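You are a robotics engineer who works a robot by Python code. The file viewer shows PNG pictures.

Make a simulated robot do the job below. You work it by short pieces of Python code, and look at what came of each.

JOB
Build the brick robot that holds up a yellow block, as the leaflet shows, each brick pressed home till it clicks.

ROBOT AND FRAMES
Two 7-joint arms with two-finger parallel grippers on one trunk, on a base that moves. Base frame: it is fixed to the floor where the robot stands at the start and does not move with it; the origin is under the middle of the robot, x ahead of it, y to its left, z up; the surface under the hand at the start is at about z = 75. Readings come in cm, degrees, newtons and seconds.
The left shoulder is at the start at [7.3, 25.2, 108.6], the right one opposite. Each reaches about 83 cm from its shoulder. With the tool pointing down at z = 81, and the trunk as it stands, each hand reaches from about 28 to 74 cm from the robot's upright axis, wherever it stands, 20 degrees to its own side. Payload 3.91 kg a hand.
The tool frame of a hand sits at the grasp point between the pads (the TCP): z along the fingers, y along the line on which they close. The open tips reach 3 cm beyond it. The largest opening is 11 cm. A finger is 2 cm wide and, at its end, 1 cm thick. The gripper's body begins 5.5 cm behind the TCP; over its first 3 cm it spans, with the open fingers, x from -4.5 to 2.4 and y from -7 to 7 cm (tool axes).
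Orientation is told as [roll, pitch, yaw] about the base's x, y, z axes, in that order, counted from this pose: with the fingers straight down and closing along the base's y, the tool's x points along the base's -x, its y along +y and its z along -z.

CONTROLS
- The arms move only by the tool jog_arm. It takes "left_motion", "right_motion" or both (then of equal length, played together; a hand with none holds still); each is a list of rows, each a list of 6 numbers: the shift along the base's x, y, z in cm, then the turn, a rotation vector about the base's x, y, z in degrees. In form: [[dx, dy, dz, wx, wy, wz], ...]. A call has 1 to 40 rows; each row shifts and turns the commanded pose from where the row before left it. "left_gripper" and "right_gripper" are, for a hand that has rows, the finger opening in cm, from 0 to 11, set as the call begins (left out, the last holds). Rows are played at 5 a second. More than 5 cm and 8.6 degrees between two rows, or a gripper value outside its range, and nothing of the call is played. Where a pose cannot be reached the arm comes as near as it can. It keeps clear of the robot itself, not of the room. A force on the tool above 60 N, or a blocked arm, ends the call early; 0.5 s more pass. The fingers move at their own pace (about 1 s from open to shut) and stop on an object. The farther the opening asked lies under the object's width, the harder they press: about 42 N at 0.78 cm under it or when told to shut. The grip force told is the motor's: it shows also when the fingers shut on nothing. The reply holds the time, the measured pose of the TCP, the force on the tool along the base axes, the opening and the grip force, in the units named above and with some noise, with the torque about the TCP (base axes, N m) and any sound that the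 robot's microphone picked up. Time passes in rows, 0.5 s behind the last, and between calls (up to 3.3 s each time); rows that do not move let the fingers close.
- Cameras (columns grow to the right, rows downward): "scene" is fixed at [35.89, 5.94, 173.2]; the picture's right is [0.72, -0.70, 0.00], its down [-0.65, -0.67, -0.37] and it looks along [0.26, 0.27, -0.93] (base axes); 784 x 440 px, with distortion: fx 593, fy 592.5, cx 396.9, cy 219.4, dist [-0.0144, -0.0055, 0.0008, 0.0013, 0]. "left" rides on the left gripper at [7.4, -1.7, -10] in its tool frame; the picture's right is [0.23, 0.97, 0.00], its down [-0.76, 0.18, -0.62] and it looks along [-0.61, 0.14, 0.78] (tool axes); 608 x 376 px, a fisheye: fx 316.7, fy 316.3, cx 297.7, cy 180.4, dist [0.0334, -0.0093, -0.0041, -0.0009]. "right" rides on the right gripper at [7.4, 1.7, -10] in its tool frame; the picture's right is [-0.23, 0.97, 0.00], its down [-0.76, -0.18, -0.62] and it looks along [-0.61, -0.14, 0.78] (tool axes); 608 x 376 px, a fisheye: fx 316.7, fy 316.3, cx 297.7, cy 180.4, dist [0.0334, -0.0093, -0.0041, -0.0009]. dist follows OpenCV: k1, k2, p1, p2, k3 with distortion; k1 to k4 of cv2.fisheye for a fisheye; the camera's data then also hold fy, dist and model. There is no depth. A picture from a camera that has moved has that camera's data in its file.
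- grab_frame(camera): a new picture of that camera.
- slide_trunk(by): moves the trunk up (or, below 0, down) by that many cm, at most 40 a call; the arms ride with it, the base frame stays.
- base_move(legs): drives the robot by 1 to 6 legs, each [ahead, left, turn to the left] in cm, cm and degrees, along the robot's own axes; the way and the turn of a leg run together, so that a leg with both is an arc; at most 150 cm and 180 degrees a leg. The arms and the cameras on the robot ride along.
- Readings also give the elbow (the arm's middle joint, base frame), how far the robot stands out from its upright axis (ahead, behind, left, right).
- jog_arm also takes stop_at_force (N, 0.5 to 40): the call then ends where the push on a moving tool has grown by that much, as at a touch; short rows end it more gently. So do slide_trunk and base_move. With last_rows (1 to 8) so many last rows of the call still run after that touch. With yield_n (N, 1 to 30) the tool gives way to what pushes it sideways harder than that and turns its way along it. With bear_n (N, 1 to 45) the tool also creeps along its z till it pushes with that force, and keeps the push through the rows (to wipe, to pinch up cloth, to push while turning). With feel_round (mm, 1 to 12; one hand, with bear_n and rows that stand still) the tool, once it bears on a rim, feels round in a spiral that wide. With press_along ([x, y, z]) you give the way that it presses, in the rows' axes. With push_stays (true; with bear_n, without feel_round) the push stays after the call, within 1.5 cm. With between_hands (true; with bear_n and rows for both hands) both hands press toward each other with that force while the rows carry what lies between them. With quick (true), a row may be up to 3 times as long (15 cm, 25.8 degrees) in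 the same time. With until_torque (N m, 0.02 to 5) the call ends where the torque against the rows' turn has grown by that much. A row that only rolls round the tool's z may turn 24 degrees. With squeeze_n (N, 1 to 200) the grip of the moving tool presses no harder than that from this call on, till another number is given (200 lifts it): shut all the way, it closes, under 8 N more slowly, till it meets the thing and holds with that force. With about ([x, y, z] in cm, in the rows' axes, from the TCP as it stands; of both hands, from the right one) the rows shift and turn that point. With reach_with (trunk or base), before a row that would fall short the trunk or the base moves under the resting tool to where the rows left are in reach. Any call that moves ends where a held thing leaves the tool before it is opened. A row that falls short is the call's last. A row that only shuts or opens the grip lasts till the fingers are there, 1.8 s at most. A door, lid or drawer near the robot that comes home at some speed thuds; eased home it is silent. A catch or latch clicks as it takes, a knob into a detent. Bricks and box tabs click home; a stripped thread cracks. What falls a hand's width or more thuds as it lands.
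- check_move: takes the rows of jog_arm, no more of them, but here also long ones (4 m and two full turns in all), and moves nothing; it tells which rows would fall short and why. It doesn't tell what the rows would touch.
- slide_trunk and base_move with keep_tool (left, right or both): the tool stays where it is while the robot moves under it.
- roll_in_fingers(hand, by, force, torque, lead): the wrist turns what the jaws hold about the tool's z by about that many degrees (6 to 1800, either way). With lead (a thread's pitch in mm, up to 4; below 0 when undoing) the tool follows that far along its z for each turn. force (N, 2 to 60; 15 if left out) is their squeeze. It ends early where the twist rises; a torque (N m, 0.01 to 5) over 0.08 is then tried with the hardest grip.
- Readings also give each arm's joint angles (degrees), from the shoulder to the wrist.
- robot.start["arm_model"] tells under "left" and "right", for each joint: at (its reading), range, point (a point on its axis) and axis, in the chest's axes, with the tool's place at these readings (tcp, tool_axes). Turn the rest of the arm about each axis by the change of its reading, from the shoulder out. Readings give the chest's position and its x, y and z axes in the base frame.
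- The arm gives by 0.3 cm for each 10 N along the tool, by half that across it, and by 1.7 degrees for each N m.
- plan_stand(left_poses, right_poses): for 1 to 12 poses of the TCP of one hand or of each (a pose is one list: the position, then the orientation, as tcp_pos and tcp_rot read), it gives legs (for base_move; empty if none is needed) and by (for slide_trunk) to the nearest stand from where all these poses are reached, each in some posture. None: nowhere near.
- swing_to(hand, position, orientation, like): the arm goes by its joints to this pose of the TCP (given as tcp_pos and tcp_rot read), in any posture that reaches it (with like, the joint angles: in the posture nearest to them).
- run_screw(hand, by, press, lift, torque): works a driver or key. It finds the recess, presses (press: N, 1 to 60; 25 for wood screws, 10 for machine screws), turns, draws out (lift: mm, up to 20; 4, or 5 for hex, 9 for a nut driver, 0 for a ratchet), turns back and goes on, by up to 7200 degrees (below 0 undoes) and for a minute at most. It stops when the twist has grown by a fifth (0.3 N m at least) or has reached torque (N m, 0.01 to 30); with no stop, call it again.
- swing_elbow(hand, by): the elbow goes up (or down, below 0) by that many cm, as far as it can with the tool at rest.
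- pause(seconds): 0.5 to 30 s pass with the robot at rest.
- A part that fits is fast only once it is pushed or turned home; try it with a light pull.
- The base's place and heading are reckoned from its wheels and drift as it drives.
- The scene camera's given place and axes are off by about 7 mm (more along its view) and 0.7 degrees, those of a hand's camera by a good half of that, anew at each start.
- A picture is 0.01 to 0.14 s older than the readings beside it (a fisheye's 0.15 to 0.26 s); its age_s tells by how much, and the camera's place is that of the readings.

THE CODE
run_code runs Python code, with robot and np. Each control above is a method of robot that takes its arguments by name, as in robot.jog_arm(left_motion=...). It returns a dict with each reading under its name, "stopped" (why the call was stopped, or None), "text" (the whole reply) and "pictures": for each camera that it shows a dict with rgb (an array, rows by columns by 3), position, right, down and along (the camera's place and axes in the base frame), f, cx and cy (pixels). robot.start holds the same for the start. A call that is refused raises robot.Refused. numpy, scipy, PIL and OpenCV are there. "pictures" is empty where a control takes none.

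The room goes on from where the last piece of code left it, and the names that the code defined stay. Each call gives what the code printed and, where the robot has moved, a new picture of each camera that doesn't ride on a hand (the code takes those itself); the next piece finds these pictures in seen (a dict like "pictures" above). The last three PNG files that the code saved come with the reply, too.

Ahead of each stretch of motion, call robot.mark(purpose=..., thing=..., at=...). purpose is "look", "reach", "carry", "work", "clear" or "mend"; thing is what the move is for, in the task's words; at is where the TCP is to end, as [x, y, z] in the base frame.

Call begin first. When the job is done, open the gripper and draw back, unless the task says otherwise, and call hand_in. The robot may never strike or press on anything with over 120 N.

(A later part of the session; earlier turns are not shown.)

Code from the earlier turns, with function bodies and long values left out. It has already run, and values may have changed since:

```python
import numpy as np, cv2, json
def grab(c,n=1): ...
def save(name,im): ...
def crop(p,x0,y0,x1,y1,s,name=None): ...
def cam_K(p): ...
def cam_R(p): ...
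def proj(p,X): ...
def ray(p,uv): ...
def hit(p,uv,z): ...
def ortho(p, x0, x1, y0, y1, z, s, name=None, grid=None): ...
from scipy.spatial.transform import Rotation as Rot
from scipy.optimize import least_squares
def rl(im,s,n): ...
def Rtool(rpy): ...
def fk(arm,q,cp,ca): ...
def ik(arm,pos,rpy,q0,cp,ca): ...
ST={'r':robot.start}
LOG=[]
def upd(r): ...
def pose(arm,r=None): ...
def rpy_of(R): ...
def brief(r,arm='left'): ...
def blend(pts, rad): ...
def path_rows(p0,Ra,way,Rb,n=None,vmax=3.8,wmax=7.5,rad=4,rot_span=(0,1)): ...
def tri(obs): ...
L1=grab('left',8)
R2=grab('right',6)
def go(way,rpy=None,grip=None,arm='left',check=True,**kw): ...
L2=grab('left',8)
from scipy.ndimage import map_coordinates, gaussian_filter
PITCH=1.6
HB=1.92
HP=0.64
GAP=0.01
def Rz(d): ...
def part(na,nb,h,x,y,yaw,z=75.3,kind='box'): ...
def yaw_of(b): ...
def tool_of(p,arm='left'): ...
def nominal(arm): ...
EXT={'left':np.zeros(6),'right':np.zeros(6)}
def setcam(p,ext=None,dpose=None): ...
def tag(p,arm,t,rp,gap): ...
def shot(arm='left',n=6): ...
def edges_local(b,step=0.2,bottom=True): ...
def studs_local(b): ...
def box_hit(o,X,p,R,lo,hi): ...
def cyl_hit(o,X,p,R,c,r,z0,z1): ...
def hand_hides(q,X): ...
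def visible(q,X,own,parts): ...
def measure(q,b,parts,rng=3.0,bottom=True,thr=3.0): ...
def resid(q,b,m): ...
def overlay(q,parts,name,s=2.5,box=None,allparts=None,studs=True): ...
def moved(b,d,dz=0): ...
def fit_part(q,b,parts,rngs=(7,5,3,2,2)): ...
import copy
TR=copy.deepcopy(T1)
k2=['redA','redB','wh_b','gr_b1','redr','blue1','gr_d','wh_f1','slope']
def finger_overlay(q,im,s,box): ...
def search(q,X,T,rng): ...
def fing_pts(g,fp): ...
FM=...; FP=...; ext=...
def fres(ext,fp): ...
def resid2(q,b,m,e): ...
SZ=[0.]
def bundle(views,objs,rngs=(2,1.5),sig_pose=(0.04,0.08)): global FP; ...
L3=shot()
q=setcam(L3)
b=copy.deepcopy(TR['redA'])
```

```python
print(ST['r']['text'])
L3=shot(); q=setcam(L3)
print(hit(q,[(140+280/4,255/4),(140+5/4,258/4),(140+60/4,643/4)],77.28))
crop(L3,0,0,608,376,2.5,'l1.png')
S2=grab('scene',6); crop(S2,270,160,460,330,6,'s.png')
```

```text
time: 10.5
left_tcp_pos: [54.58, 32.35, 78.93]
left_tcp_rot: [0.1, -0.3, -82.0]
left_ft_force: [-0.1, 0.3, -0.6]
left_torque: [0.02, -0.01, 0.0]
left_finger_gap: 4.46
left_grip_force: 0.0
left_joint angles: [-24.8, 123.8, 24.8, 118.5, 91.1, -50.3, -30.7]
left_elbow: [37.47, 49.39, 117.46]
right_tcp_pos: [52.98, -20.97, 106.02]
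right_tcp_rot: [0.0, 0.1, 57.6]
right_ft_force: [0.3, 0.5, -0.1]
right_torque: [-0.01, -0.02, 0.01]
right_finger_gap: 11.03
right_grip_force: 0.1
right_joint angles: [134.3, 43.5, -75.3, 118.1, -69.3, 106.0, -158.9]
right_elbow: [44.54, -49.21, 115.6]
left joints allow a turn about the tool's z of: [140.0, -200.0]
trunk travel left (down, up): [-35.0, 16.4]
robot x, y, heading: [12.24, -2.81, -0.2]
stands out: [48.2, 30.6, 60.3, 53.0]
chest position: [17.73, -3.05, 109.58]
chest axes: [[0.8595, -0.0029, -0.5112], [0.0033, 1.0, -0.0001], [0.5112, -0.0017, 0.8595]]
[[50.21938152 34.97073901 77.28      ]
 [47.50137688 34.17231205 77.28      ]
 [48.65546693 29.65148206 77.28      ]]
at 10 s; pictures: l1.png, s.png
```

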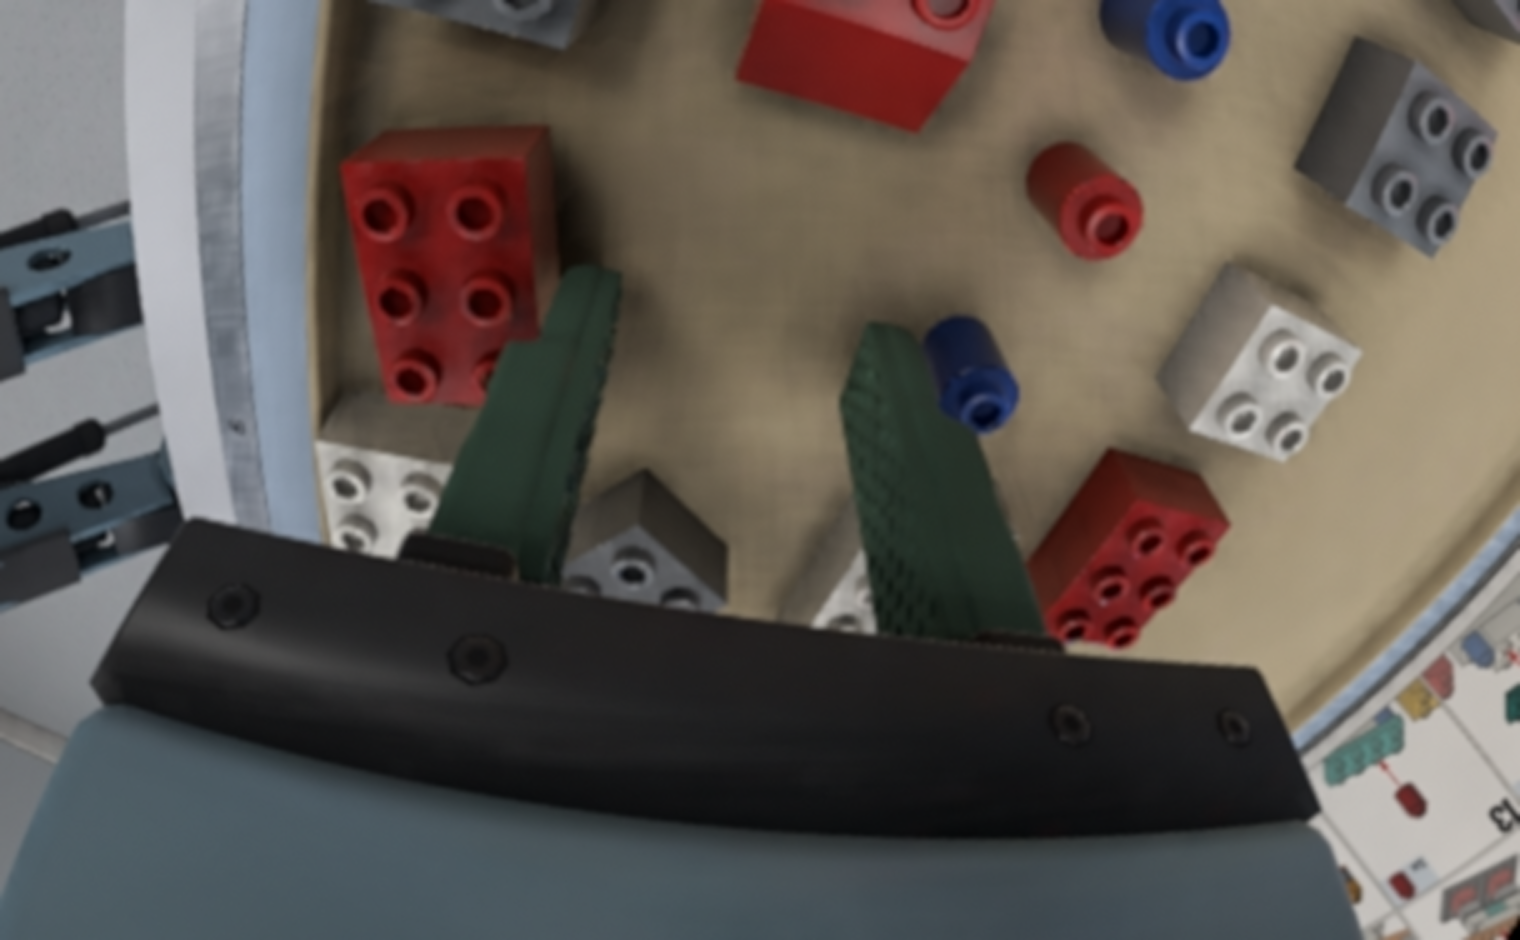

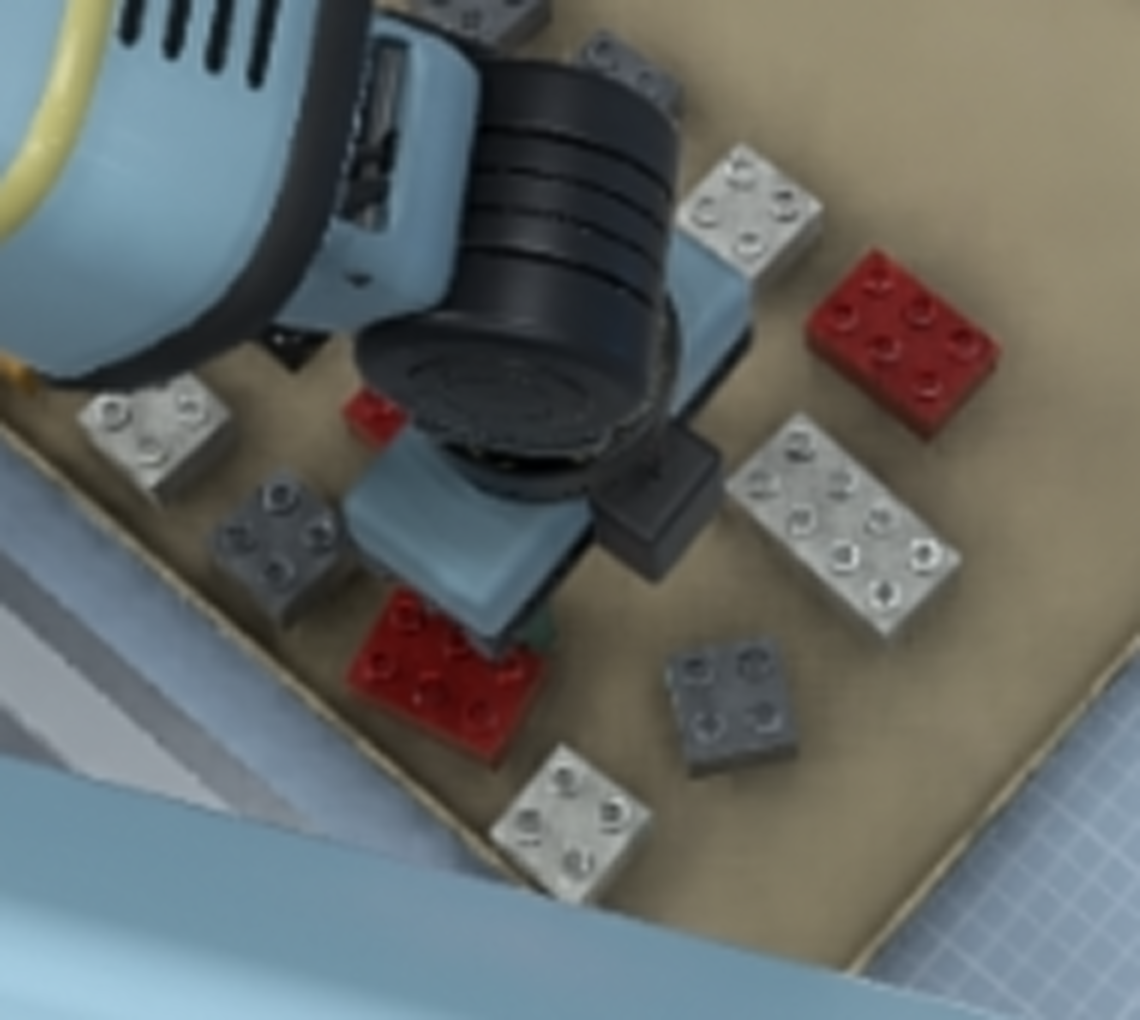

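```python
TR['redA']=part(2,3,HB,49.45,32.3,15,75.36)
q=setcam(L3); print(fit_part(q,TR['redA'],list(TR.values()),(8,5,3,2,1.5)),TR['redA']['p'].round(2),yaw_of(TR['redA']))
for k in ['redB','wh_b','gr_b1','redr','blue1','gr_d','wh_f1','slope','gr_f']:
    b=copy.deepcopy(TR[k]); a=fit_part(q,b,[b]+[TR[j] for j in TR if j!=k],(4,2,1.5)); print(k,(b['p']-TR[k]['p']).round(2),a)
# rim profiles: for a given y, image colour along x at several assumed heights
import matplotlib; matplotlib.use('Agg'); import matplotlib.pyplot as plt
fig,ax=plt.subplots(4,1,figsize=(14,12))
for a,z in zip(ax,(75.36,76.0,76.5,77.0)):
    for nm,p in (('L1',L1),('L2',L2),('L3',L3)):
        qq=setcam(p,None,p.get('dp')); xs=np.arange(44.5,48.5,0.03); pr=0
        for y in np.arange(31,35,0.25):
            uv=proj(qq,np.c_[xs-(y-33)*0.08,0*xs+y,0*xs+z]); pr=pr+np.stack([map_coordinates(p['rgb'][...,c],[uv[:,1],uv[:,0]],order=3) for c in (0,2)],1)/16
        l,=a.plot(xs,pr[:,0],label=nm); a.plot(xs,pr[:,1],':',color=l.get_color())
    a.set_title(f'z={z}'); a.grid(); a.legend()
plt.tight_layout(); plt.savefig('prof.png',dpi=90)
crop(L3,80,0,200,220,6,'l1.png');
```

```text
(np.float64(0.5234767165504298), 69) [49.49 32.27 75.36] 18.547284680819867
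redB [-0.15  0.06  0.  ] (np.float64(0.4421902212798364), 62)
wh_b [-0.09  0.02  0.  ] (np.float64(0.6550906062880072), 80)
gr_b1 [-0.08 -0.02  0.  ] (np.float64(0.8169123595476329), 70)
redr [-0.06  0.05  0.  ] (np.float64(0.34442433608048584), 26)
blue1 [-0.04  0.2   0.  ] None
gr_d [0.06 0.08 0.  ] (np.float64(0.1820849608614691), 21)
wh_f1 [0.16 0.19 0.  ] (np.float64(0.3547789265000022), 20)
slope [0.05 0.03 0.  ] (np.float64(0.7155799858453379), 30)
gr_f [0.11 0.06 0.  ] (np.float64(0.1446030944982774), 13)
Traceback (most recent call last):
  File "code21", line 7, in <module>
    import matplotlib; matplotlib.use('Agg'); import matplotlib.pyplot as plt
    ^^^^^^^^^^^^^^^^^
ModuleNotFoundError: No module named 'matplotlib'
at 10 s; pictures: none, as the robot has not moved
```

```python
oldA=part(2,3,HB,54.5,32.37,7.9,75.36); TR['redA0']=oldA
allk=[k for k in TR if k!='redA']; L1['present']=allk; L2['present']=allk; L3['present']=[k for k in TR if k!='redA0']
k2=['redA0','redB','wh_b','gr_b1','redr','blue1','gr_d','wh_f1','slope','w24a']
k3=['redA','redB','wh_b','gr_b1','redr','blue1','blue2','gr_d','wh_f1','slope','gr_f']
VIEWS=[(L1,allk),(L2,k2),(L3,k3)]
bundle(VIEWS,TR,rngs=[(2,2,5),(1.5,1.5,3),1.5],sig_pose=(0.1,0.15))
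print(TR['redA']['p'],yaw_of(TR['redA']))
overlay(setcam(L3,None,L3['dp']),[TR[k] for k in L3['present']],'o1.png',3,(100,0,608,280))
ims=[]
for z in (75.4,76.0,76.6):
    row=[ortho(setcam(p,None,p['dp']),44,52,28,38,z,45,None,1) for p in (L1,L2,L3)]
    ims.append(np.concatenate(row,1))
save('rim.png',np.concatenate(ims,0))
```

```text
ext [-0.075  0.049  0.227 -0.516  0.111  0.093] sd [0.026 0.025 0.064 0.074 0.104 0.094 0.106] z 75.047 rms 0.216 FP [0.036 0.962 2.994 0.   ] size -0.008
[[-0.111 -0.096  0.106 -0.064  0.001 -0.065]
 [ 0.087  0.041 -0.144 -0.025  0.036  0.019]
 [ 0.009  0.033  0.01  -0.005  0.081  0.019]]
[49.36431939 32.16489226 75.0516338 ] 17.773655812017378
at 10 s; pictures: o1.png, rim.png
```

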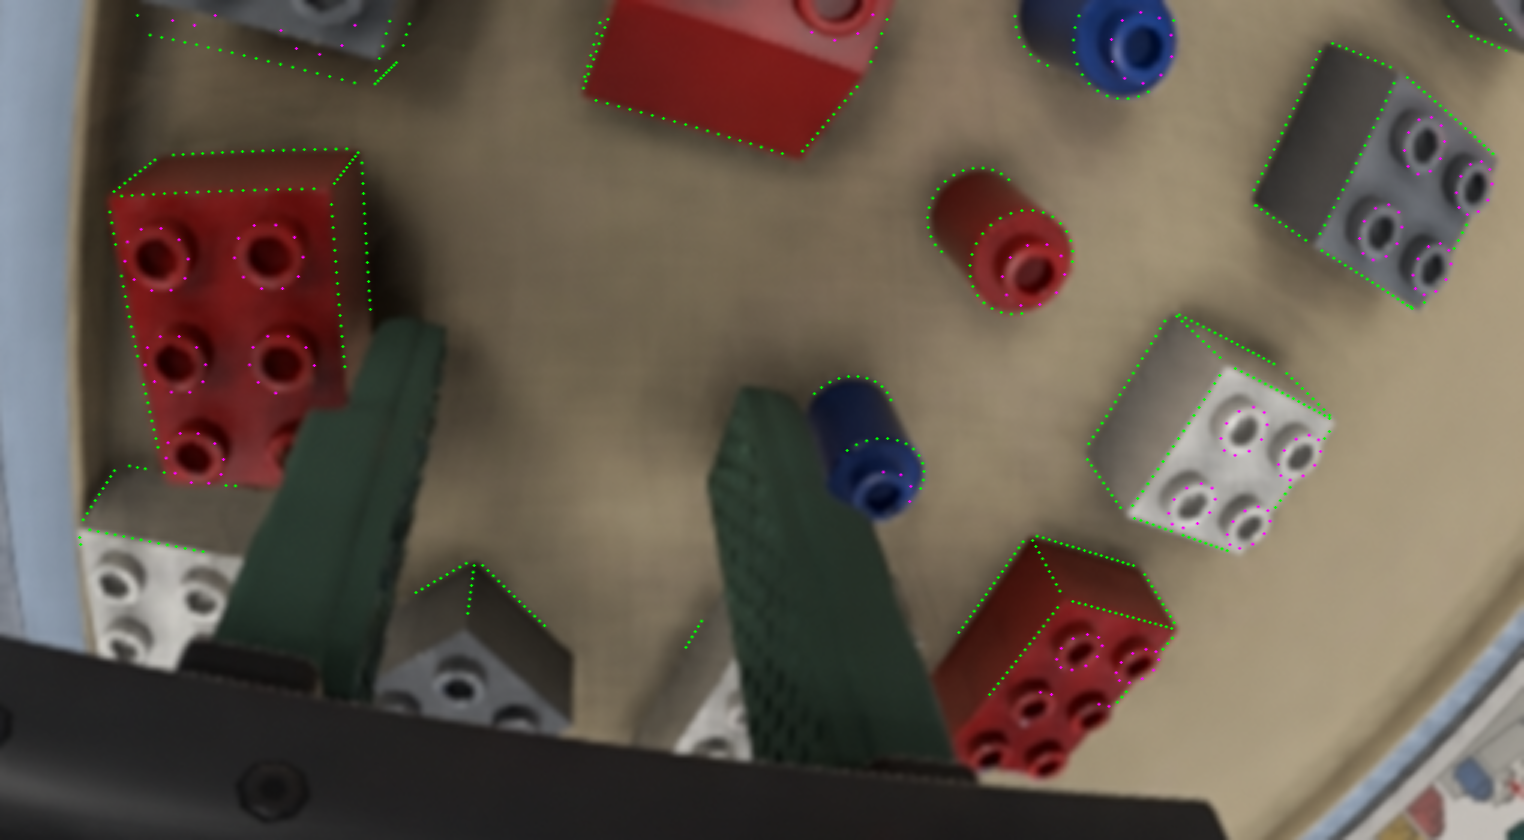

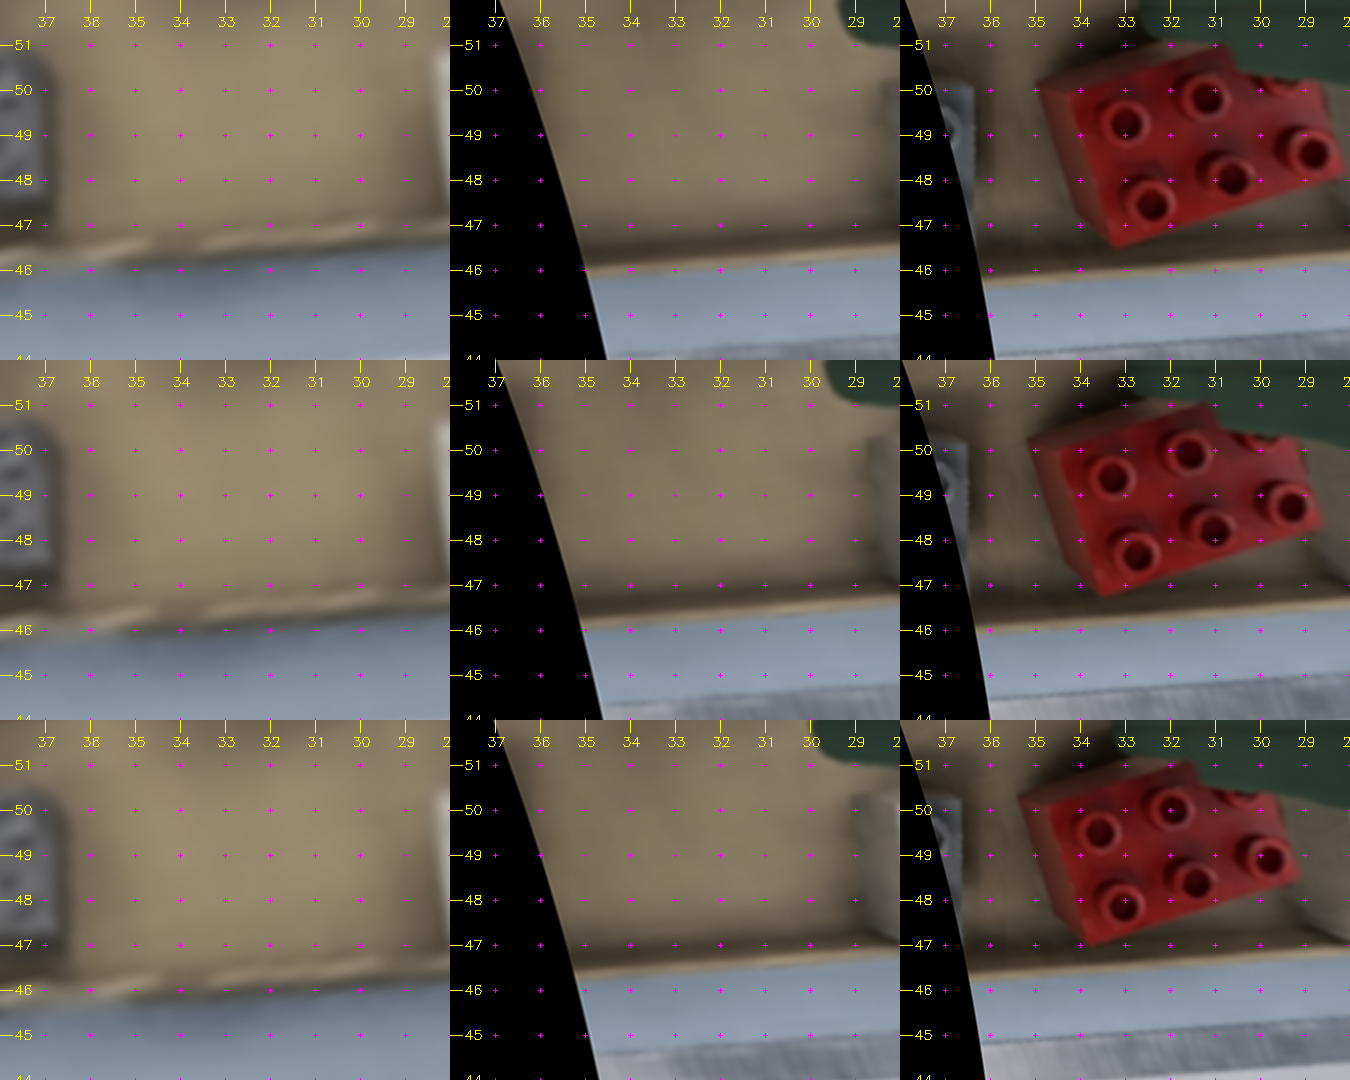

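```python
# reconstruct commanded poses
Rc1=Rtool([0,0,-0.2]); c1=np.array([41.27,28.99,108.4])
Rc2=Rtool([0,0,-81])@Rtool([-0.1,0,-0.1]).T@Rc1; c2=np.array([54.7,32.2,85.])
Rc3=Rtool([0,0,-82.1])@Rtool([-0.1,0.2,-81]).T@Rc2; c3=c2+np.array([54.5,32.37,79.1])-[54.69,32.08,85.05]
print(rpy_of(Rc2),rpy_of(Rc3),c3)
for p,c,R in ((L1,c1,Rc1),(L2,c2,Rc2),(L3,c3,Rc3)):
    p['read']=(p['tcp'],p['Rt']); p['tcp']=c; p['Rt']=R; p['dp']=np.zeros(6)
CMD={'left':[c3.copy(),Rc3.copy()],'right':[np.array([53.0,-20.98,106.0]),Rtool([0,0,57.7])]}
RH=0.33; HS=0.42
def measure_holes(q,b,parts,rng=1.5):
    an=np.linspace(0,2*np.pi,12,endpoint=False); U=np.c_[np.cos(an),np.sin(an),0*an]
    S=studs_local(b); C=np.repeat(S,len(an),0); U=np.tile(U,(len(S),1))
    Pl=C+U*RH+[0,0,HS]; X=b['p']+Pl@b['R'].T
    v=visible(q,X+b['R'][:,2]*0.1,b,parts).reshape(len(S),-1).all(1).repeat(len(an))
    cs=np.abs((X-q['position'])@b['R'][:,2])/np.linalg.norm(X-q['position'],axis=1)
    v&=(cs>0.5)&(np.linalg.norm(X-q['position'],axis=1)<30)
    if not v.any(): return None
    C,U,X=C[v],U[v],X[v]; T=np.c_[-U[:,1],U[:,0],0*U[:,0]]@b['R'].T
    uv=proj(q,X); tg=proj(q,X+T*.01)-uv; tg/=np.linalg.norm(tg,axis=1)[:,None]; n=np.c_[-tg[:,1],tg[:,0]]
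    n*=np.sign(((proj(q,X+U@b['R'].T*.01)-uv)*n).sum(1))[:,None]
    ss=np.arange(-rng-0.75,rng+0.76,0.25); G=uv[:,None]+n[:,None]*ss[None,:,None]
    pr=map_coordinates(q['sm'].max(2),[G[...,1],G[...,0]],order=1,mode='nearest')
    g=pr[:,4:]-pr[:,:-4]; s2=ss[2:-2]; i0=g.argmax(1); i=np.clip(i0,1,g.shape[1]-2); ar=np.arange(len(i))
    y0,y1,y2=g[ar,i-1],g[ar,i],g[ar,i+1]; off=s2[i]+0.25*np.clip(0.5*(y0-y2)/(y0-2*y1+y2-1e-9),-1,1)
    ok=(i==i0)&(y1>3)
    if not ok.any(): return None
    return dict(C=C[ok],U=U[ok],uv=(uv+n*off[:,None])[ok],n=n[ok],w=0.6*np.minimum(1,y1/12)[ok])
def resid_h(q,b,m,rh=None,hs=None):
    Pl=m['C']+m['U']*(RH if rh is None else rh)+[0,0,HS if hs is None else hs]
    return ((proj(q,b['p']+Pl@b['R'].T)-m['uv'])*m['n']).sum(1)*m['w']
def bundle(views,objs,rngs=(2,1.5),sig_pose=(0.04,0.08)):
    global FP,RH,HS
    keys=sorted({k for _,ks in views for k in ks}); nv=len(views); dps=[v[0].get('dp',np.zeros(6)) for v in views]
    for rg in rngs:
        M=[];MH=[]
        for vi,(p,ks) in enumerate(views):
            q=setcam(p,None,dps[vi]); pres=[objs[j] for j in p.get('present',objs.keys())]; g=rg if np.isscalar(rg) else rg[vi]
            for k in ks:
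                m=measure(q,objs[k],pres,g)
                if m is not None: M.append((vi,k,m))
                m=measure_holes(q,objs[k],pres,min(g,2))
                if m is not None: MH.append((vi,k,m))
        o=7+6*nv; e=o+3*len(keys)
        def f(x):
            ext=x[:6]; dz=x[6]; qs=[setcam(views[i][0],ext,x[7+6*i:13+6*i]) for i in range(nv)]
            B={k:moved(objs[k],x[o+3*i:o+3*i+3],dz) for i,k in enumerate(keys)}
            R=[resid2(qs[vi],B[k],m,x[e+4])*0.6 for vi,k,m in M]+[resid_h(qs[vi],B[k],m,x[e+5],x[e+6])*0.6 for vi,k,m in MH]
            pri=[fres(ext,x[e:e+4])*0.6,(x[e:e+4]-[0.03,1,3,0])/np.array([.2,.05,.05,.01])*.4,ext/np.array([.3,.3,.3,.4,.4,.4])*0.4,(x[7:o].reshape(-1,6)/np.repeat(sig_pose,3)).ravel()*0.5,x[o:e]*0.05,[dz*0.1]]
            return np.concatenate(R+pri)
        x0=np.r_[EXT['left'],0,np.concatenate(dps),np.zeros(3*len(keys)),FP,SZ[0],RH,HS]
        s=least_squares(f,x0,loss='soft_l1',f_scale=0.4,max_nfev=12); x=s.x
        EXT['left']=x[:6].copy(); dps=[x[7+6*i:13+6*i].copy() for i in range(nv)]; FP=x[e:e+4].copy(); SZ[0],RH,HS=x[e+4:]
        for k in objs:
            d=x[o+3*keys.index(k):o+3*keys.index(k)+3] if k in keys else np.zeros(3)
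            c=moved(objs[k],d,x[6]); objs[k]['p'],objs[k]['R']=c['p'],c['R']
    for (p,_),d in zip(views,dps): p['dp']=d
    print('ext',EXT['left'].round(3),'z',objs[keys[0]]['p'][2].round(3),'rms',np.sqrt(np.mean(s.fun**2)).round(3),'FP',FP.round(3),'size',round(SZ[0],3),'RH,HS',round(RH,3),round(HS,3)); print(np.round(dps,3))
for k in TR: TR[k]['p']=TR[k]['p']+[0.0,0.1,0.12]
TR['gr_f']=part(2,2,HB,48.55,38.25,1.5,TR['redA']['p'][2])
bundle(VIEWS,TR,rngs=[(2,4,5),(1.5,2,3),1.5,1.5],sig_pose=(0.06,0.15))
for k in TR: print(k,TR[k]['p'].round(2),round(yaw_of(TR[k]),1))
overlay(setcam(L3,None,L3['dp']),[TR[k] for k in L3['present']],'o1.png',3,(100,0,608,280));
```

```text
[  0.09999985   0.00017453 -81.09999985] [  0.20034937  -0.19965032 -82.20034906] [54.51 32.49 79.05]
ext [-0.084  0.058  0.219 -0.474  0.152  0.096] z 75.203 rms 0.202 FP [0.036 0.96  2.995 0.001] size -0.017 RH,HS 0.267 0.438
[[-0.06   0.002  0.05  -0.016 -0.003 -0.048]
 [ 0.02   0.018 -0.028  0.056  0.235 -0.011]
 [ 0.021 -0.02  -0.011 -0.131  0.152  0.095]]
redA [49.32 32.3  75.21] 17.6
redB [65.49 30.28 75.2 ] 3.9
wh_b [65.09 36.24 75.2 ] 4.3
gr_b1 [64.94 41.84 75.2 ] 5.9
gr_b2 [64.45 47.01 75.2 ] 1.5
blk26 [63.7  55.31 75.2 ] 5.0
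orange [58.53 51.92 75.2 ] 5.5
blue2 [58.75 40.89 75.2 ] -28.8
redr [59.07 37.49 75.2 ] -15.1
blue1 [58.94 33.46 75.2 ] -66.1
w24a [60.17 27.5  75.2 ] 1.1
teal [52.91 58.01 75.2 ] 0.9
w24b [53.11 50.97 75.2 ] 4.0
blk22 [53.91 44.12 75.2 ] 5.7
slope [54.23 38.6  75.2 ] 5.7
gr_d [54.36 26.05 75.2 ] -33.9
teal24 [47.61 56.1  75.2 ] 1.2
yellow [48.1  49.11 75.2 ] 2.8
wh_f2 [48.68 43.78 75.2 ] 1.0
gr_f [48.65 38.4  75.21] 0.1
wh_f1 [48.77 26.67 75.2 ] 7.4
redA0 [54.54 32.45 75.21] 7.7
at 10 s; pictures: o1.png
```

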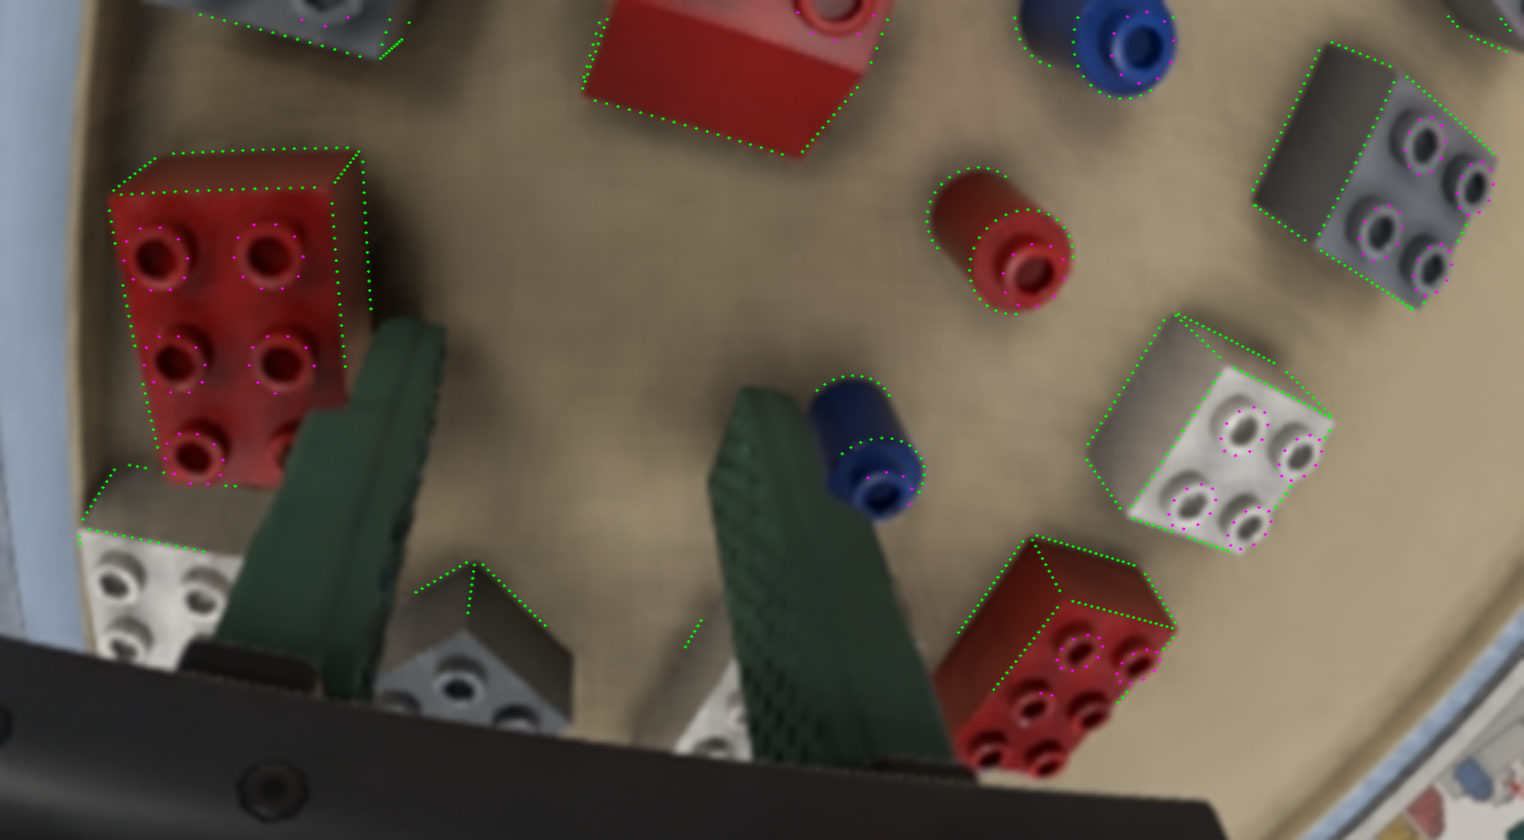

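```python
del TR['redA0']
ZF=75.2
def pose(arm,r=None): return CMD[arm][0].copy(),CMD[arm][1].copy()
def apply_rows(arm,rows):
    for w in np.array(rows,float):
        CMD[arm][0]=CMD[arm][0]+w[:3]; CMD[arm][1]=Rot.from_rotvec(w[3:],degrees=True).as_matrix()@CMD[arm][1]
def brief(r,arm='left'):
    ex={k:v for k,v in r.items() if k not in robot.start and 'joints allow' not in k}
    print(f"t={r.get('time')} stop={r.get('stopped')} pos={r[arm+'_tcp_pos']} (cmd {CMD[arm][0].round(2)}) rot={r[arm+'_tcp_rot']} F={r[arm+'_ft_force']} T={r[arm+'_torque']} gap={r[arm+'_finger_gap']} grip={r[arm+'_grip_force']}",ex if ex else '')
    LOG.append((r,CMD[arm][0].copy(),CMD[arm][1].copy(),arm))
def jog(rows,grip=None,arm='left',**kw):
    a={arm+'_motion':np.array(rows,float).tolist()}
    if grip is not None: a[arm+'_gripper']=grip
    r=upd(robot.jog_arm(**a,**kw)); apply_rows(arm,rows)
    if r['stopped'] or 'bear_n' in kw or 'yield_n' in kw: CMD[arm][0]=np.array(r[arm+'_tcp_pos'],float)
    brief(r,arm); return r
def go(way,rpy=None,grip=None,arm='left',check=True,**kw):
    p,R=pose(arm)
    pk={k:kw.pop(k) for k in ('vmax','wmax','rad','rot_span','n') if k in kw}
    Rb=R if rpy is None else (Rtool(rpy) if np.ndim(rpy)==1 else rpy)
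    rows=path_rows(p,R,way,Rb,**pk)
    if check:
        t=robot.check_move(**{arm+'_motion':rows.tolist()})['text']
        if 'every row is in reach' not in t: print('CHECK:',t); raise RuntimeError('not in reach')
    return jog(rows,grip,arm,**kw)
def shot(arm='left',n=6):
    r=ST['r']; p=tag(grab(arm,n),arm,CMD[arm][0],[0,0,0],r[arm+'_finger_gap']); p['Rt']=CMD[arm][1].copy()
    p['read']=(np.array(r[arm+'_tcp_pos']),Rtool(r[arm+'_tcp_rot'])); return p
def xform(bs,d,c):
    R=Rot.from_rotvec(d[3:],degrees=True).as_matrix(); out=[]
    for b in bs:
        e=dict(b); e['p']=c+d[:3]+R@(b['p']-c); e['R']=R@b['R']; out.append(e)
    return out
def fit6(q,bs,others=(),sig=(1,1,.05,.15,.15,5),rngs=(6,4,2.5,1.5,1.5),c=None,wts=None,holes=True,bottom=True):
    # rigid fit of a group of parts; returns moved copies, the step, and quality
    c=bs[0]['p'].copy() if c is None else np.array(c,float); d=np.zeros(6); wts=wts or [1]*len(bs)
    for rg in rngs:
        cur=xform(bs,d,c); al=cur+list(others)
        M=[(i,measure(q,b,al,rg,bottom=bottom)) for i,b in enumerate(cur) if wts[i]>0]; M=[x for x in M if x[1] is not None]
        MH=[(i,measure_holes(q,b,al,min(rg,2))) for i,b in enumerate(cur) if wts[i]>0] if (holes and rg<=3) else []; MH=[x for x in MH if x[1] is not None]
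        if sum(len(m['w']) for _,m in M)<8: return bs,np.zeros(6),dict(rms=9,n=0,sd=np.ones(6),inl=0)
        def f(x):
            B=xform(bs,x,c)
            return np.concatenate([resid2(q,B[i],m,SZ[0])*.6*wts[i] for i,m in M]+[resid_h(q,B[i],m)*.6*wts[i] for i,m in MH]+[x/np.array(sig)*0.4])
        s=least_squares(f,d,loss='cauchy' if rg<=2.5 else 'soft_l1',f_scale=0.4,max_nfev=20); d=s.x
    r=s.fun[:-6]; cov=np.linalg.pinv(s.jac.T@s.jac)*0.16
    return xform(bs,d,c),d,dict(rms=round(float(np.sqrt(np.mean(r**2))),2),n=len(r),sd=np.sqrt(np.diag(cov)).round(3),inl=round(float(np.mean(np.abs(r)<.3)),2))
def see_tray(key,rngs=(7,4,2.5,1.5,1.5),name=None):
    p=shot(); q=setcam(p); oth=[TR[j] for j in TR if j!=key]
    (b,),d,ql=fit6(q,[TR[key]],oth,sig=(1,1,.04,.1,.1,5 if TR[key]['kind']!='round' else .1),rngs=rngs)
    print(' see',key,b['p'].round(2),round(yaw_of(b),1),'d',d.round(2),ql)
    if name: overlay(q,[b],name,3,(120,0,500,260),allparts=[b]+oth)
    return p,b,d,ql
def hover_pick(key,turn,opening,up=None,off=(0,0),zh=82.0,tip=0.75):
    b=TR[key]; c=b['p']+b['R']@[off[0],off[1],0]; p,_=pose('left'); up=up or max(p[2]+4,zh+2.5)
    robot.mark(purpose='reach',thing=NAMES[key],at=[round(c[0],1),round(c[1],1),round(ZF+3+tip,1)])
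    return go([[p[0],p[1],up],[c[0],c[1],max(zh+3,min(up,zh+7))],[c[0],c[1],zh]],[0,0,yaw_of(b)+turn],grip=opening,rad=3,rot_span=(.15,.9))
def descend_pick(key,turn,off=(0,0),tip=0.75,yaw=None):
    p,b,d,ql=see_tray(key,name='o1.png'); VS.append(p)
    if ql['inl']<0.6 or ql['n']<30 or np.hypot(*d[:2])>0.5: raise RuntimeError('check the brick')
    TR[key]=b; c=b['p']+b['R']@[off[0],off[1],0]; z=CMD['left'][0][2]
    r=go([[c[0],c[1],z-0.7],[c[0],c[1],b['p'][2]+3+tip]],[0,0,yaw_of(b)+turn if yaw is None else yaw],vmax=1.0,rad=.5,rot_span=(0,.4),stop_at_force=6)
    if r['stopped']: raise RuntimeError('touched')
    p,b,d,ql=see_tray(key,rngs=(4,2.5,1.5,1.5),name='o1.png')
    if ql['inl']<0.6 or ql['n']<20 or np.hypot(*d[:2])>0.3: raise RuntimeError('check the brick')
    TR[key]=b
def close_on(key,**kw):
    global HELD
    r=jog([[0]*6],grip=0,**kw); p=shot(); q=setcam(p); t,Rt=pose('left'); b=dict(TR[key])
    pt=Rt.T@(b['p']-t); pt[1]=0; b['p']=t+Rt@pt
    dy=(rpy_of(Rt)[2]-yaw_of(b)+45)%90-45; b['R']=Rz(dy)@b['R']
    (b,),d,ql=fit6(q,[b],[],sig=(.3,.3,.04,.3,.3,2 if b['kind']!='round' else .1),rngs=(4,2.5,1.5,1.5))
    HELD=dict(b); HELD['p']=Rt.T@(b['p']-t); HELD['R']=Rt.T@b['R']; HELD['key']=key
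    print(' held',HELD['p'].round(3),'d',d.round(2),ql); overlay(q,[b],'o2.png',4,(180,30,420,240)); TR.pop(key)
NAMES=dict(redA='red 2x3 brick (foot)',redB='red 2x3 brick (foot)',gr_b1='grey 2x2 brick',gr_b2='grey 2x2 brick',gr_d='grey 2x2 brick',gr_f='grey 2x2 brick',
 wh_b='white 2x2 brick',wh_f1='white 2x2 brick',wh_f2='white 2x2 brick',teal='teal 2x2 brick',w24a='white 2x4 brick',w24b='white 2x4 brick',blk26='black 2x6 plate',blk22='black 2x2 plate',
 orange='orange 2x10 plate',yellow='yellow block',slope='red slope brick',blue1='blue round brick',blue2='blue round brick',redr='red round brick',teal24='teal 2x4 plate')
VS=[]
hover_pick('redB',-90,4.2,up=84.5)
descend_pick('redB',-90)
close_on('redB')
```

```text
t=12.4 stop=None pos=[65.49, 30.19, 81.99] (cmd [65.49 30.28 82.  ]) rot=[-0.2, 0.0, -86.2] F=[0.2, 0.4, -0.8] T=[0.01, 0.02, -0.02] gap=4.27 grip=0.1 
 see redB [65.49 30.33 75.01] 3.7 d [ 0.    0.04 -0.19 -0.   -0.02 -0.22] {'rms': 0.11, 'n': 189, 'sd': array([0.007, 0.017, 0.035, 0.098, 0.104, 0.16 ]), 'inl': 0.98}
t=14.3 stop=None pos=[65.47, 30.34, 78.82] (cmd [65.49 30.33 78.76]) rot=[-0.2, -0.1, -86.2] F=[1.2, -0.1, 0.8] T=[0.01, -0.01, 0.0] gap=4.27 grip=0.1 
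 see redB [65.54 30.16 75.15] 3.8 d [ 0.06 -0.16  0.13 -0.   -0.03  0.15] {'rms': 0.14, 'n': 184, 'sd': array([0.007, 0.017, 0.026, 0.096, 0.107, 0.146]), 'inl': 0.96}
t=14.9 stop=None pos=[65.48, 30.35, 78.82] (cmd [65.49 30.33 78.76]) rot=[-0.2, -0.1, -86.2] F=[-1.0, 0.7, 0.2] T=[-0.03, 0.0, 0.02] gap=3.07 grip=41.4 {'left_mean force': [-0.02, -0.25, 0.14], 'right_mean force': [0.38, -0.08, -0.06]}
 held [-0.134 -0.003  3.513] d [-0.    0.03  0.1  -0.05 -0.11 -0.22] {'rms': 0.15, 'n': 132, 'sd': array([0.014, 0.022, 0.033, 0.238, 0.295, 0.221]), 'inl': 0.96}
at 15 s; pictures: scene, o1.png, o2.png
```

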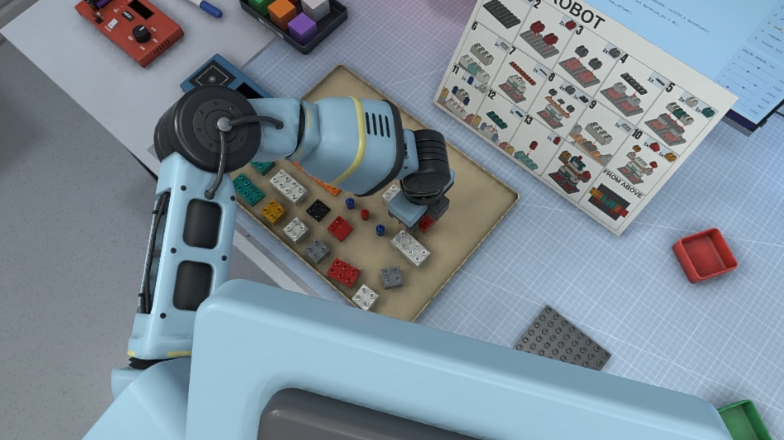

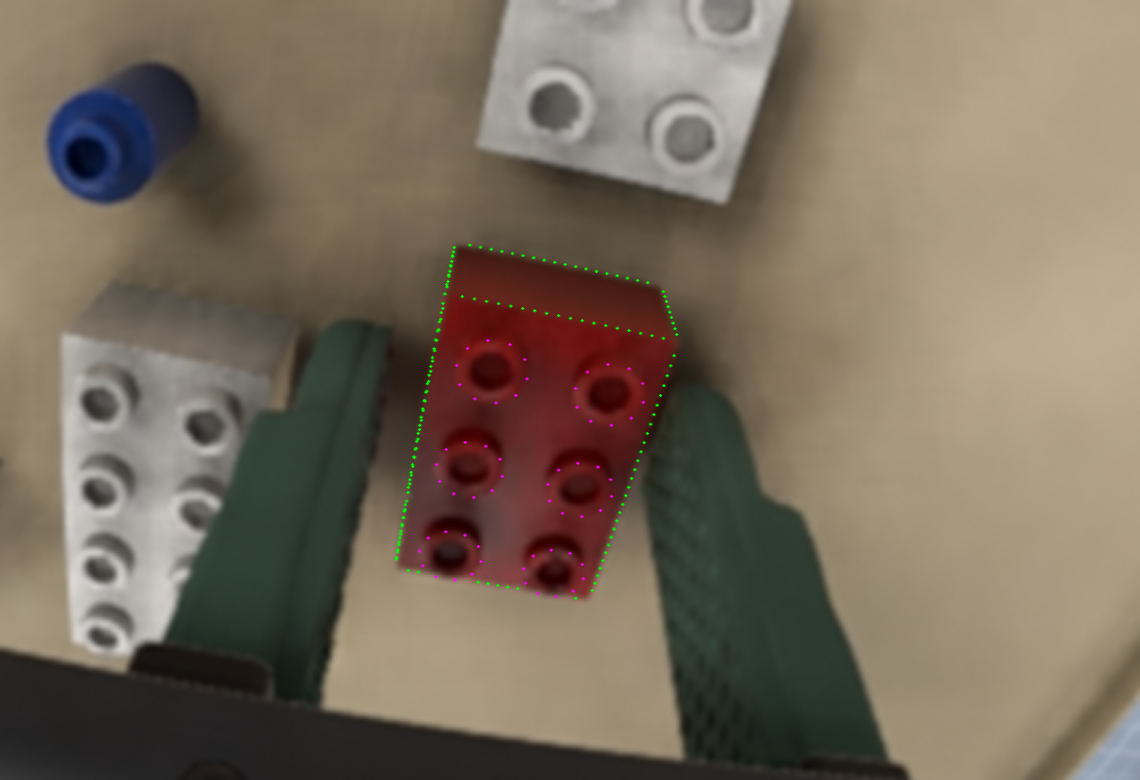

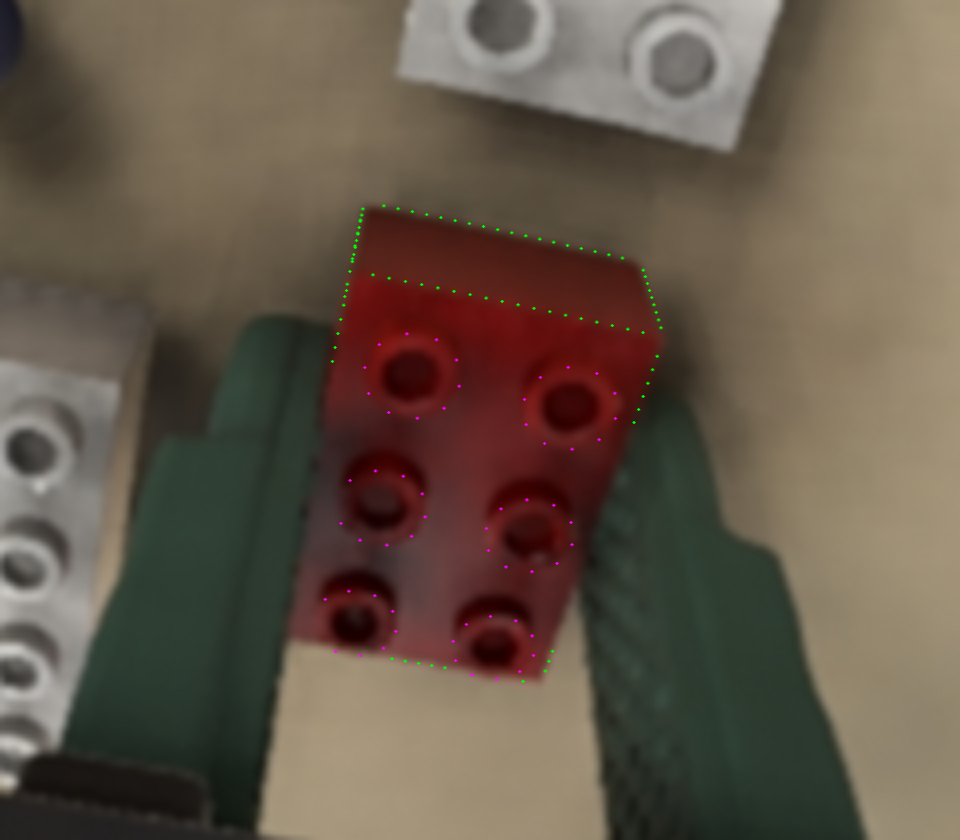

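```python
Lh=shot()
TB=copy.deepcopy(TR); TB['redB']=part(2,3,HB,65.49,30.28,3.9,ZF); TB['redA0']=part(2,3,HB,54.54,32.45,7.7,ZF)
pres=[k for k in TB if k!='redA0']
VS[0]['present']=pres; Lh['present']=pres
def inview(p,objs):
    q=setcam(p,None,p.get('dp')); out=[]
    for k in p['present']:
        b=objs[k]; Pl,_,_=edges_local(b); v=visible(q,b['p']+Pl@b['R'].T,b,[objs[j] for j in p['present']])
        if v.sum()>=25: out.append(k)
    return out
V2=VIEWS+[(VS[0],inview(VS[0],TB)),(Lh,[k for k in inview(Lh,TB) if k!='redB'])]
print([v[1] for v in V2[3:]])
bundle(V2,TB,rngs=[(1.5,1.5,1.5,4,4),(1.5,1.5,1.5,2,2),1.5],sig_pose=(0.06,0.15))
for p,_ in V2: print((p['tcp']+p['dp'][:3]-p['read'][0]).round(2),(rpy_of(setcam(p,None,p['dp'])['Rt_c'])).round(2),rpy_of(p['read'][1]).round(2))
overlay(setcam(VS[0],None,VS[0]['dp']),[TB[k] for k in pres],'o1.png',2.5);
```

```text
[['redA', 'wh_b', 'blue1', 'w24a', 'gr_d', 'wh_f1', 'redB'], ['redA', 'wh_b', 'blue1', 'w24a', 'gr_d', 'wh_f1']]
ext [-0.043  0.056  0.252 -0.479 -0.07   0.09 ] z 75.147 rms 0.201 FP [ 0.034  0.957  2.994 -0.   ] size -0.016 RH,HS 0.27 0.436
[[-0.134  0.006  0.068 -0.074  0.135 -0.087]
 [ 0.022  0.012 -0.057  0.177  0.184 -0.028]
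 [-0.006 -0.003  0.    -0.093  0.192 -0.072]
 [ 0.052 -0.078  0.089 -0.162 -0.074  0.38 ]
 [-0.004  0.032 -0.123 -0.14   0.043  0.118]]
[-0.13  0.01  0.07] [-0.07  0.13 -0.29] [-0.1  0.  -0.1]
[ 0.03  0.13 -0.11] [ -0.05   0.2  -81.13] [ -0.1   0.2 -81. ]
[-0.08  0.14  0.12] [ -0.    -0.27 -82.27] [  0.1  -0.3 -82. ]
[0.05 0.01 0.1 ] [  0.06  -0.17 -85.72] [ -0.2   0.  -86.2]
[ 0.    0.01 -0.18] [ -0.05  -0.14 -86.2 ] [ -0.2  -0.1 -86.2]
at 15 s; pictures: o1.png
```

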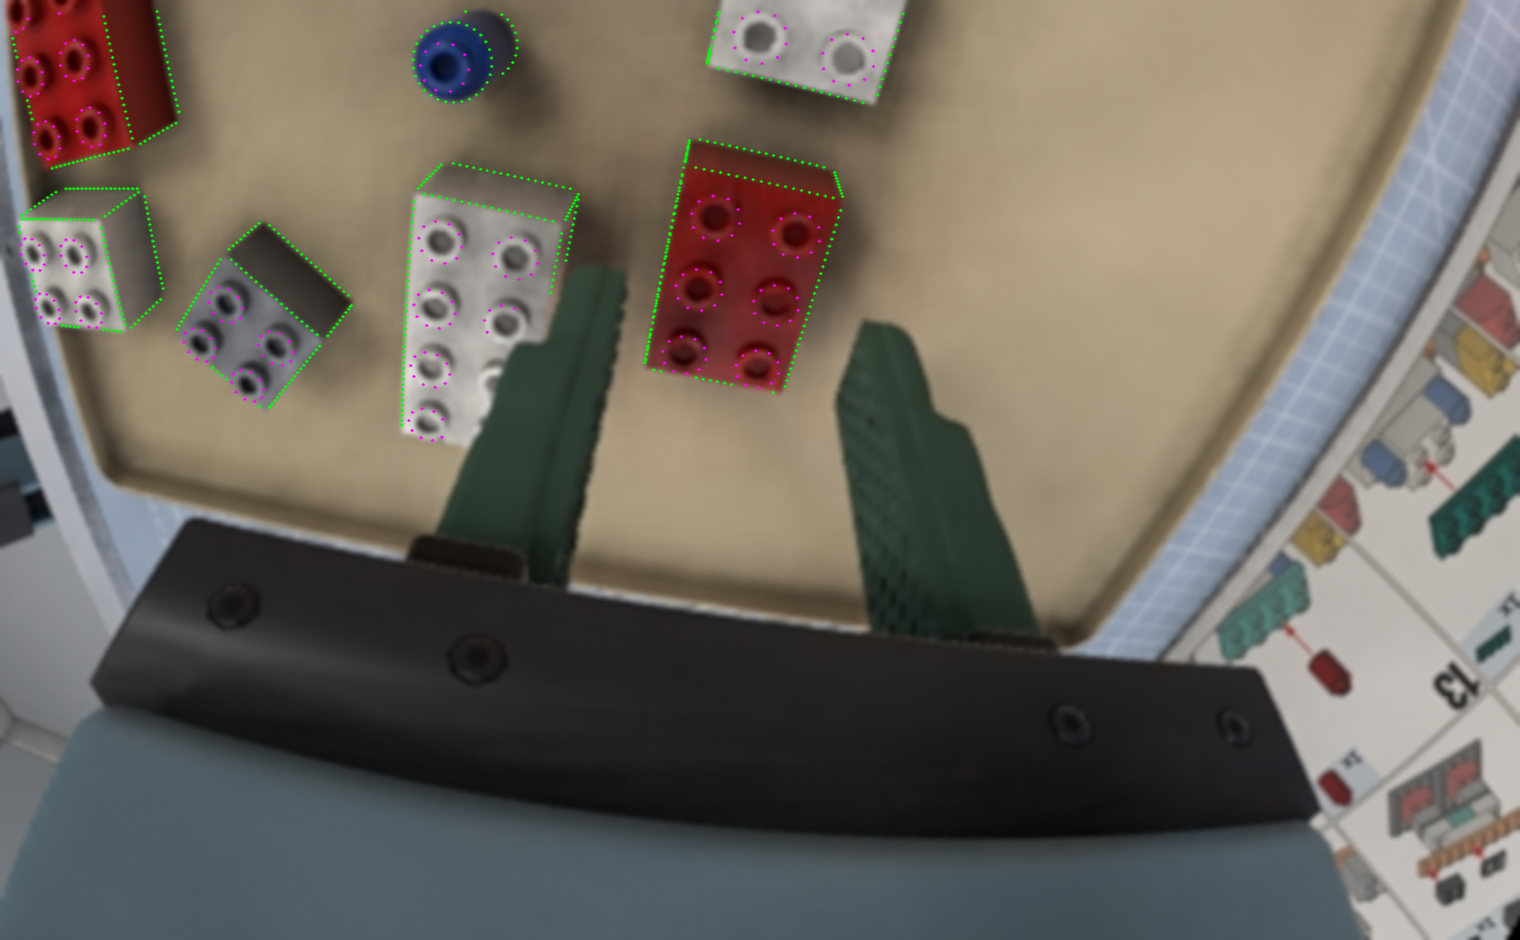

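```python
for k in TR: TR[k]=TB[k]
ZF=75.17
for k in TR: TR[k]['p'][2]=ZF
BP=part(6,8,HP,64.5,-2.2,4,74.95)
for nm,p in (('L1',L1),('R2',R2)):
    q=setcam(p,None,p.get('dp'))
    (b,),d,ql=fit6(q,[BP],[],sig=(1,1,.02,.05,.05,5),rngs=(6,4,2.5,1.5),holes=False); print(nm,b['p'].round(2),yaw_of(b),ql)
    if nm=='R2': overlay(q,[b],'o1.png',7,(265,110,395,210))
    else: BP=b
# leaflet in the hand view, as a pinhole picture
def pinhole(q,target,fov,size,name=None):
    o=q['position']; al=np.array(target,float)-o; al/=np.linalg.norm(al); ri=np.cross(al,[0,0,1]); ri/=np.linalg.norm(ri); dn=np.cross(al,ri)
    f=size[0]/2/np.tan(np.radians(fov/2)); u,v=np.meshgrid((np.arange(size[0])-size[0]/2)/f,(np.arange(size[1])-size[1]/2)/f)
    uv=proj(q,o+10*(al+u[...,None]*ri+v[...,None]*dn)).astype(np.float32)
    im=cv2.remap(q['rgb'].astype(np.float32),uv[...,0],uv[...,1],cv2.INTER_CUBIC)
    if name: save(name,im)
    return im
pinhole(setcam(Lh),[88,35,80],60,(1300,800),'lf.png');
```

```text
L1 [64.81 -1.81 74.95] 4.275138702706031 {'rms': 0.24, 'n': 106, 'sd': array([0.023, 0.043, 0.02 , 0.05 , 0.051, 0.297]), 'inl': 0.77}
R2 [64.55 -2.77 75.29] 3.906437514551216 {'rms': 0.21, 'n': 271, 'sd': array([0.032, 0.041, 0.075, 0.05 , 0.051, 0.165]), 'inl': 0.81}
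at 15 s; pictures: o1.png, lf.png
```

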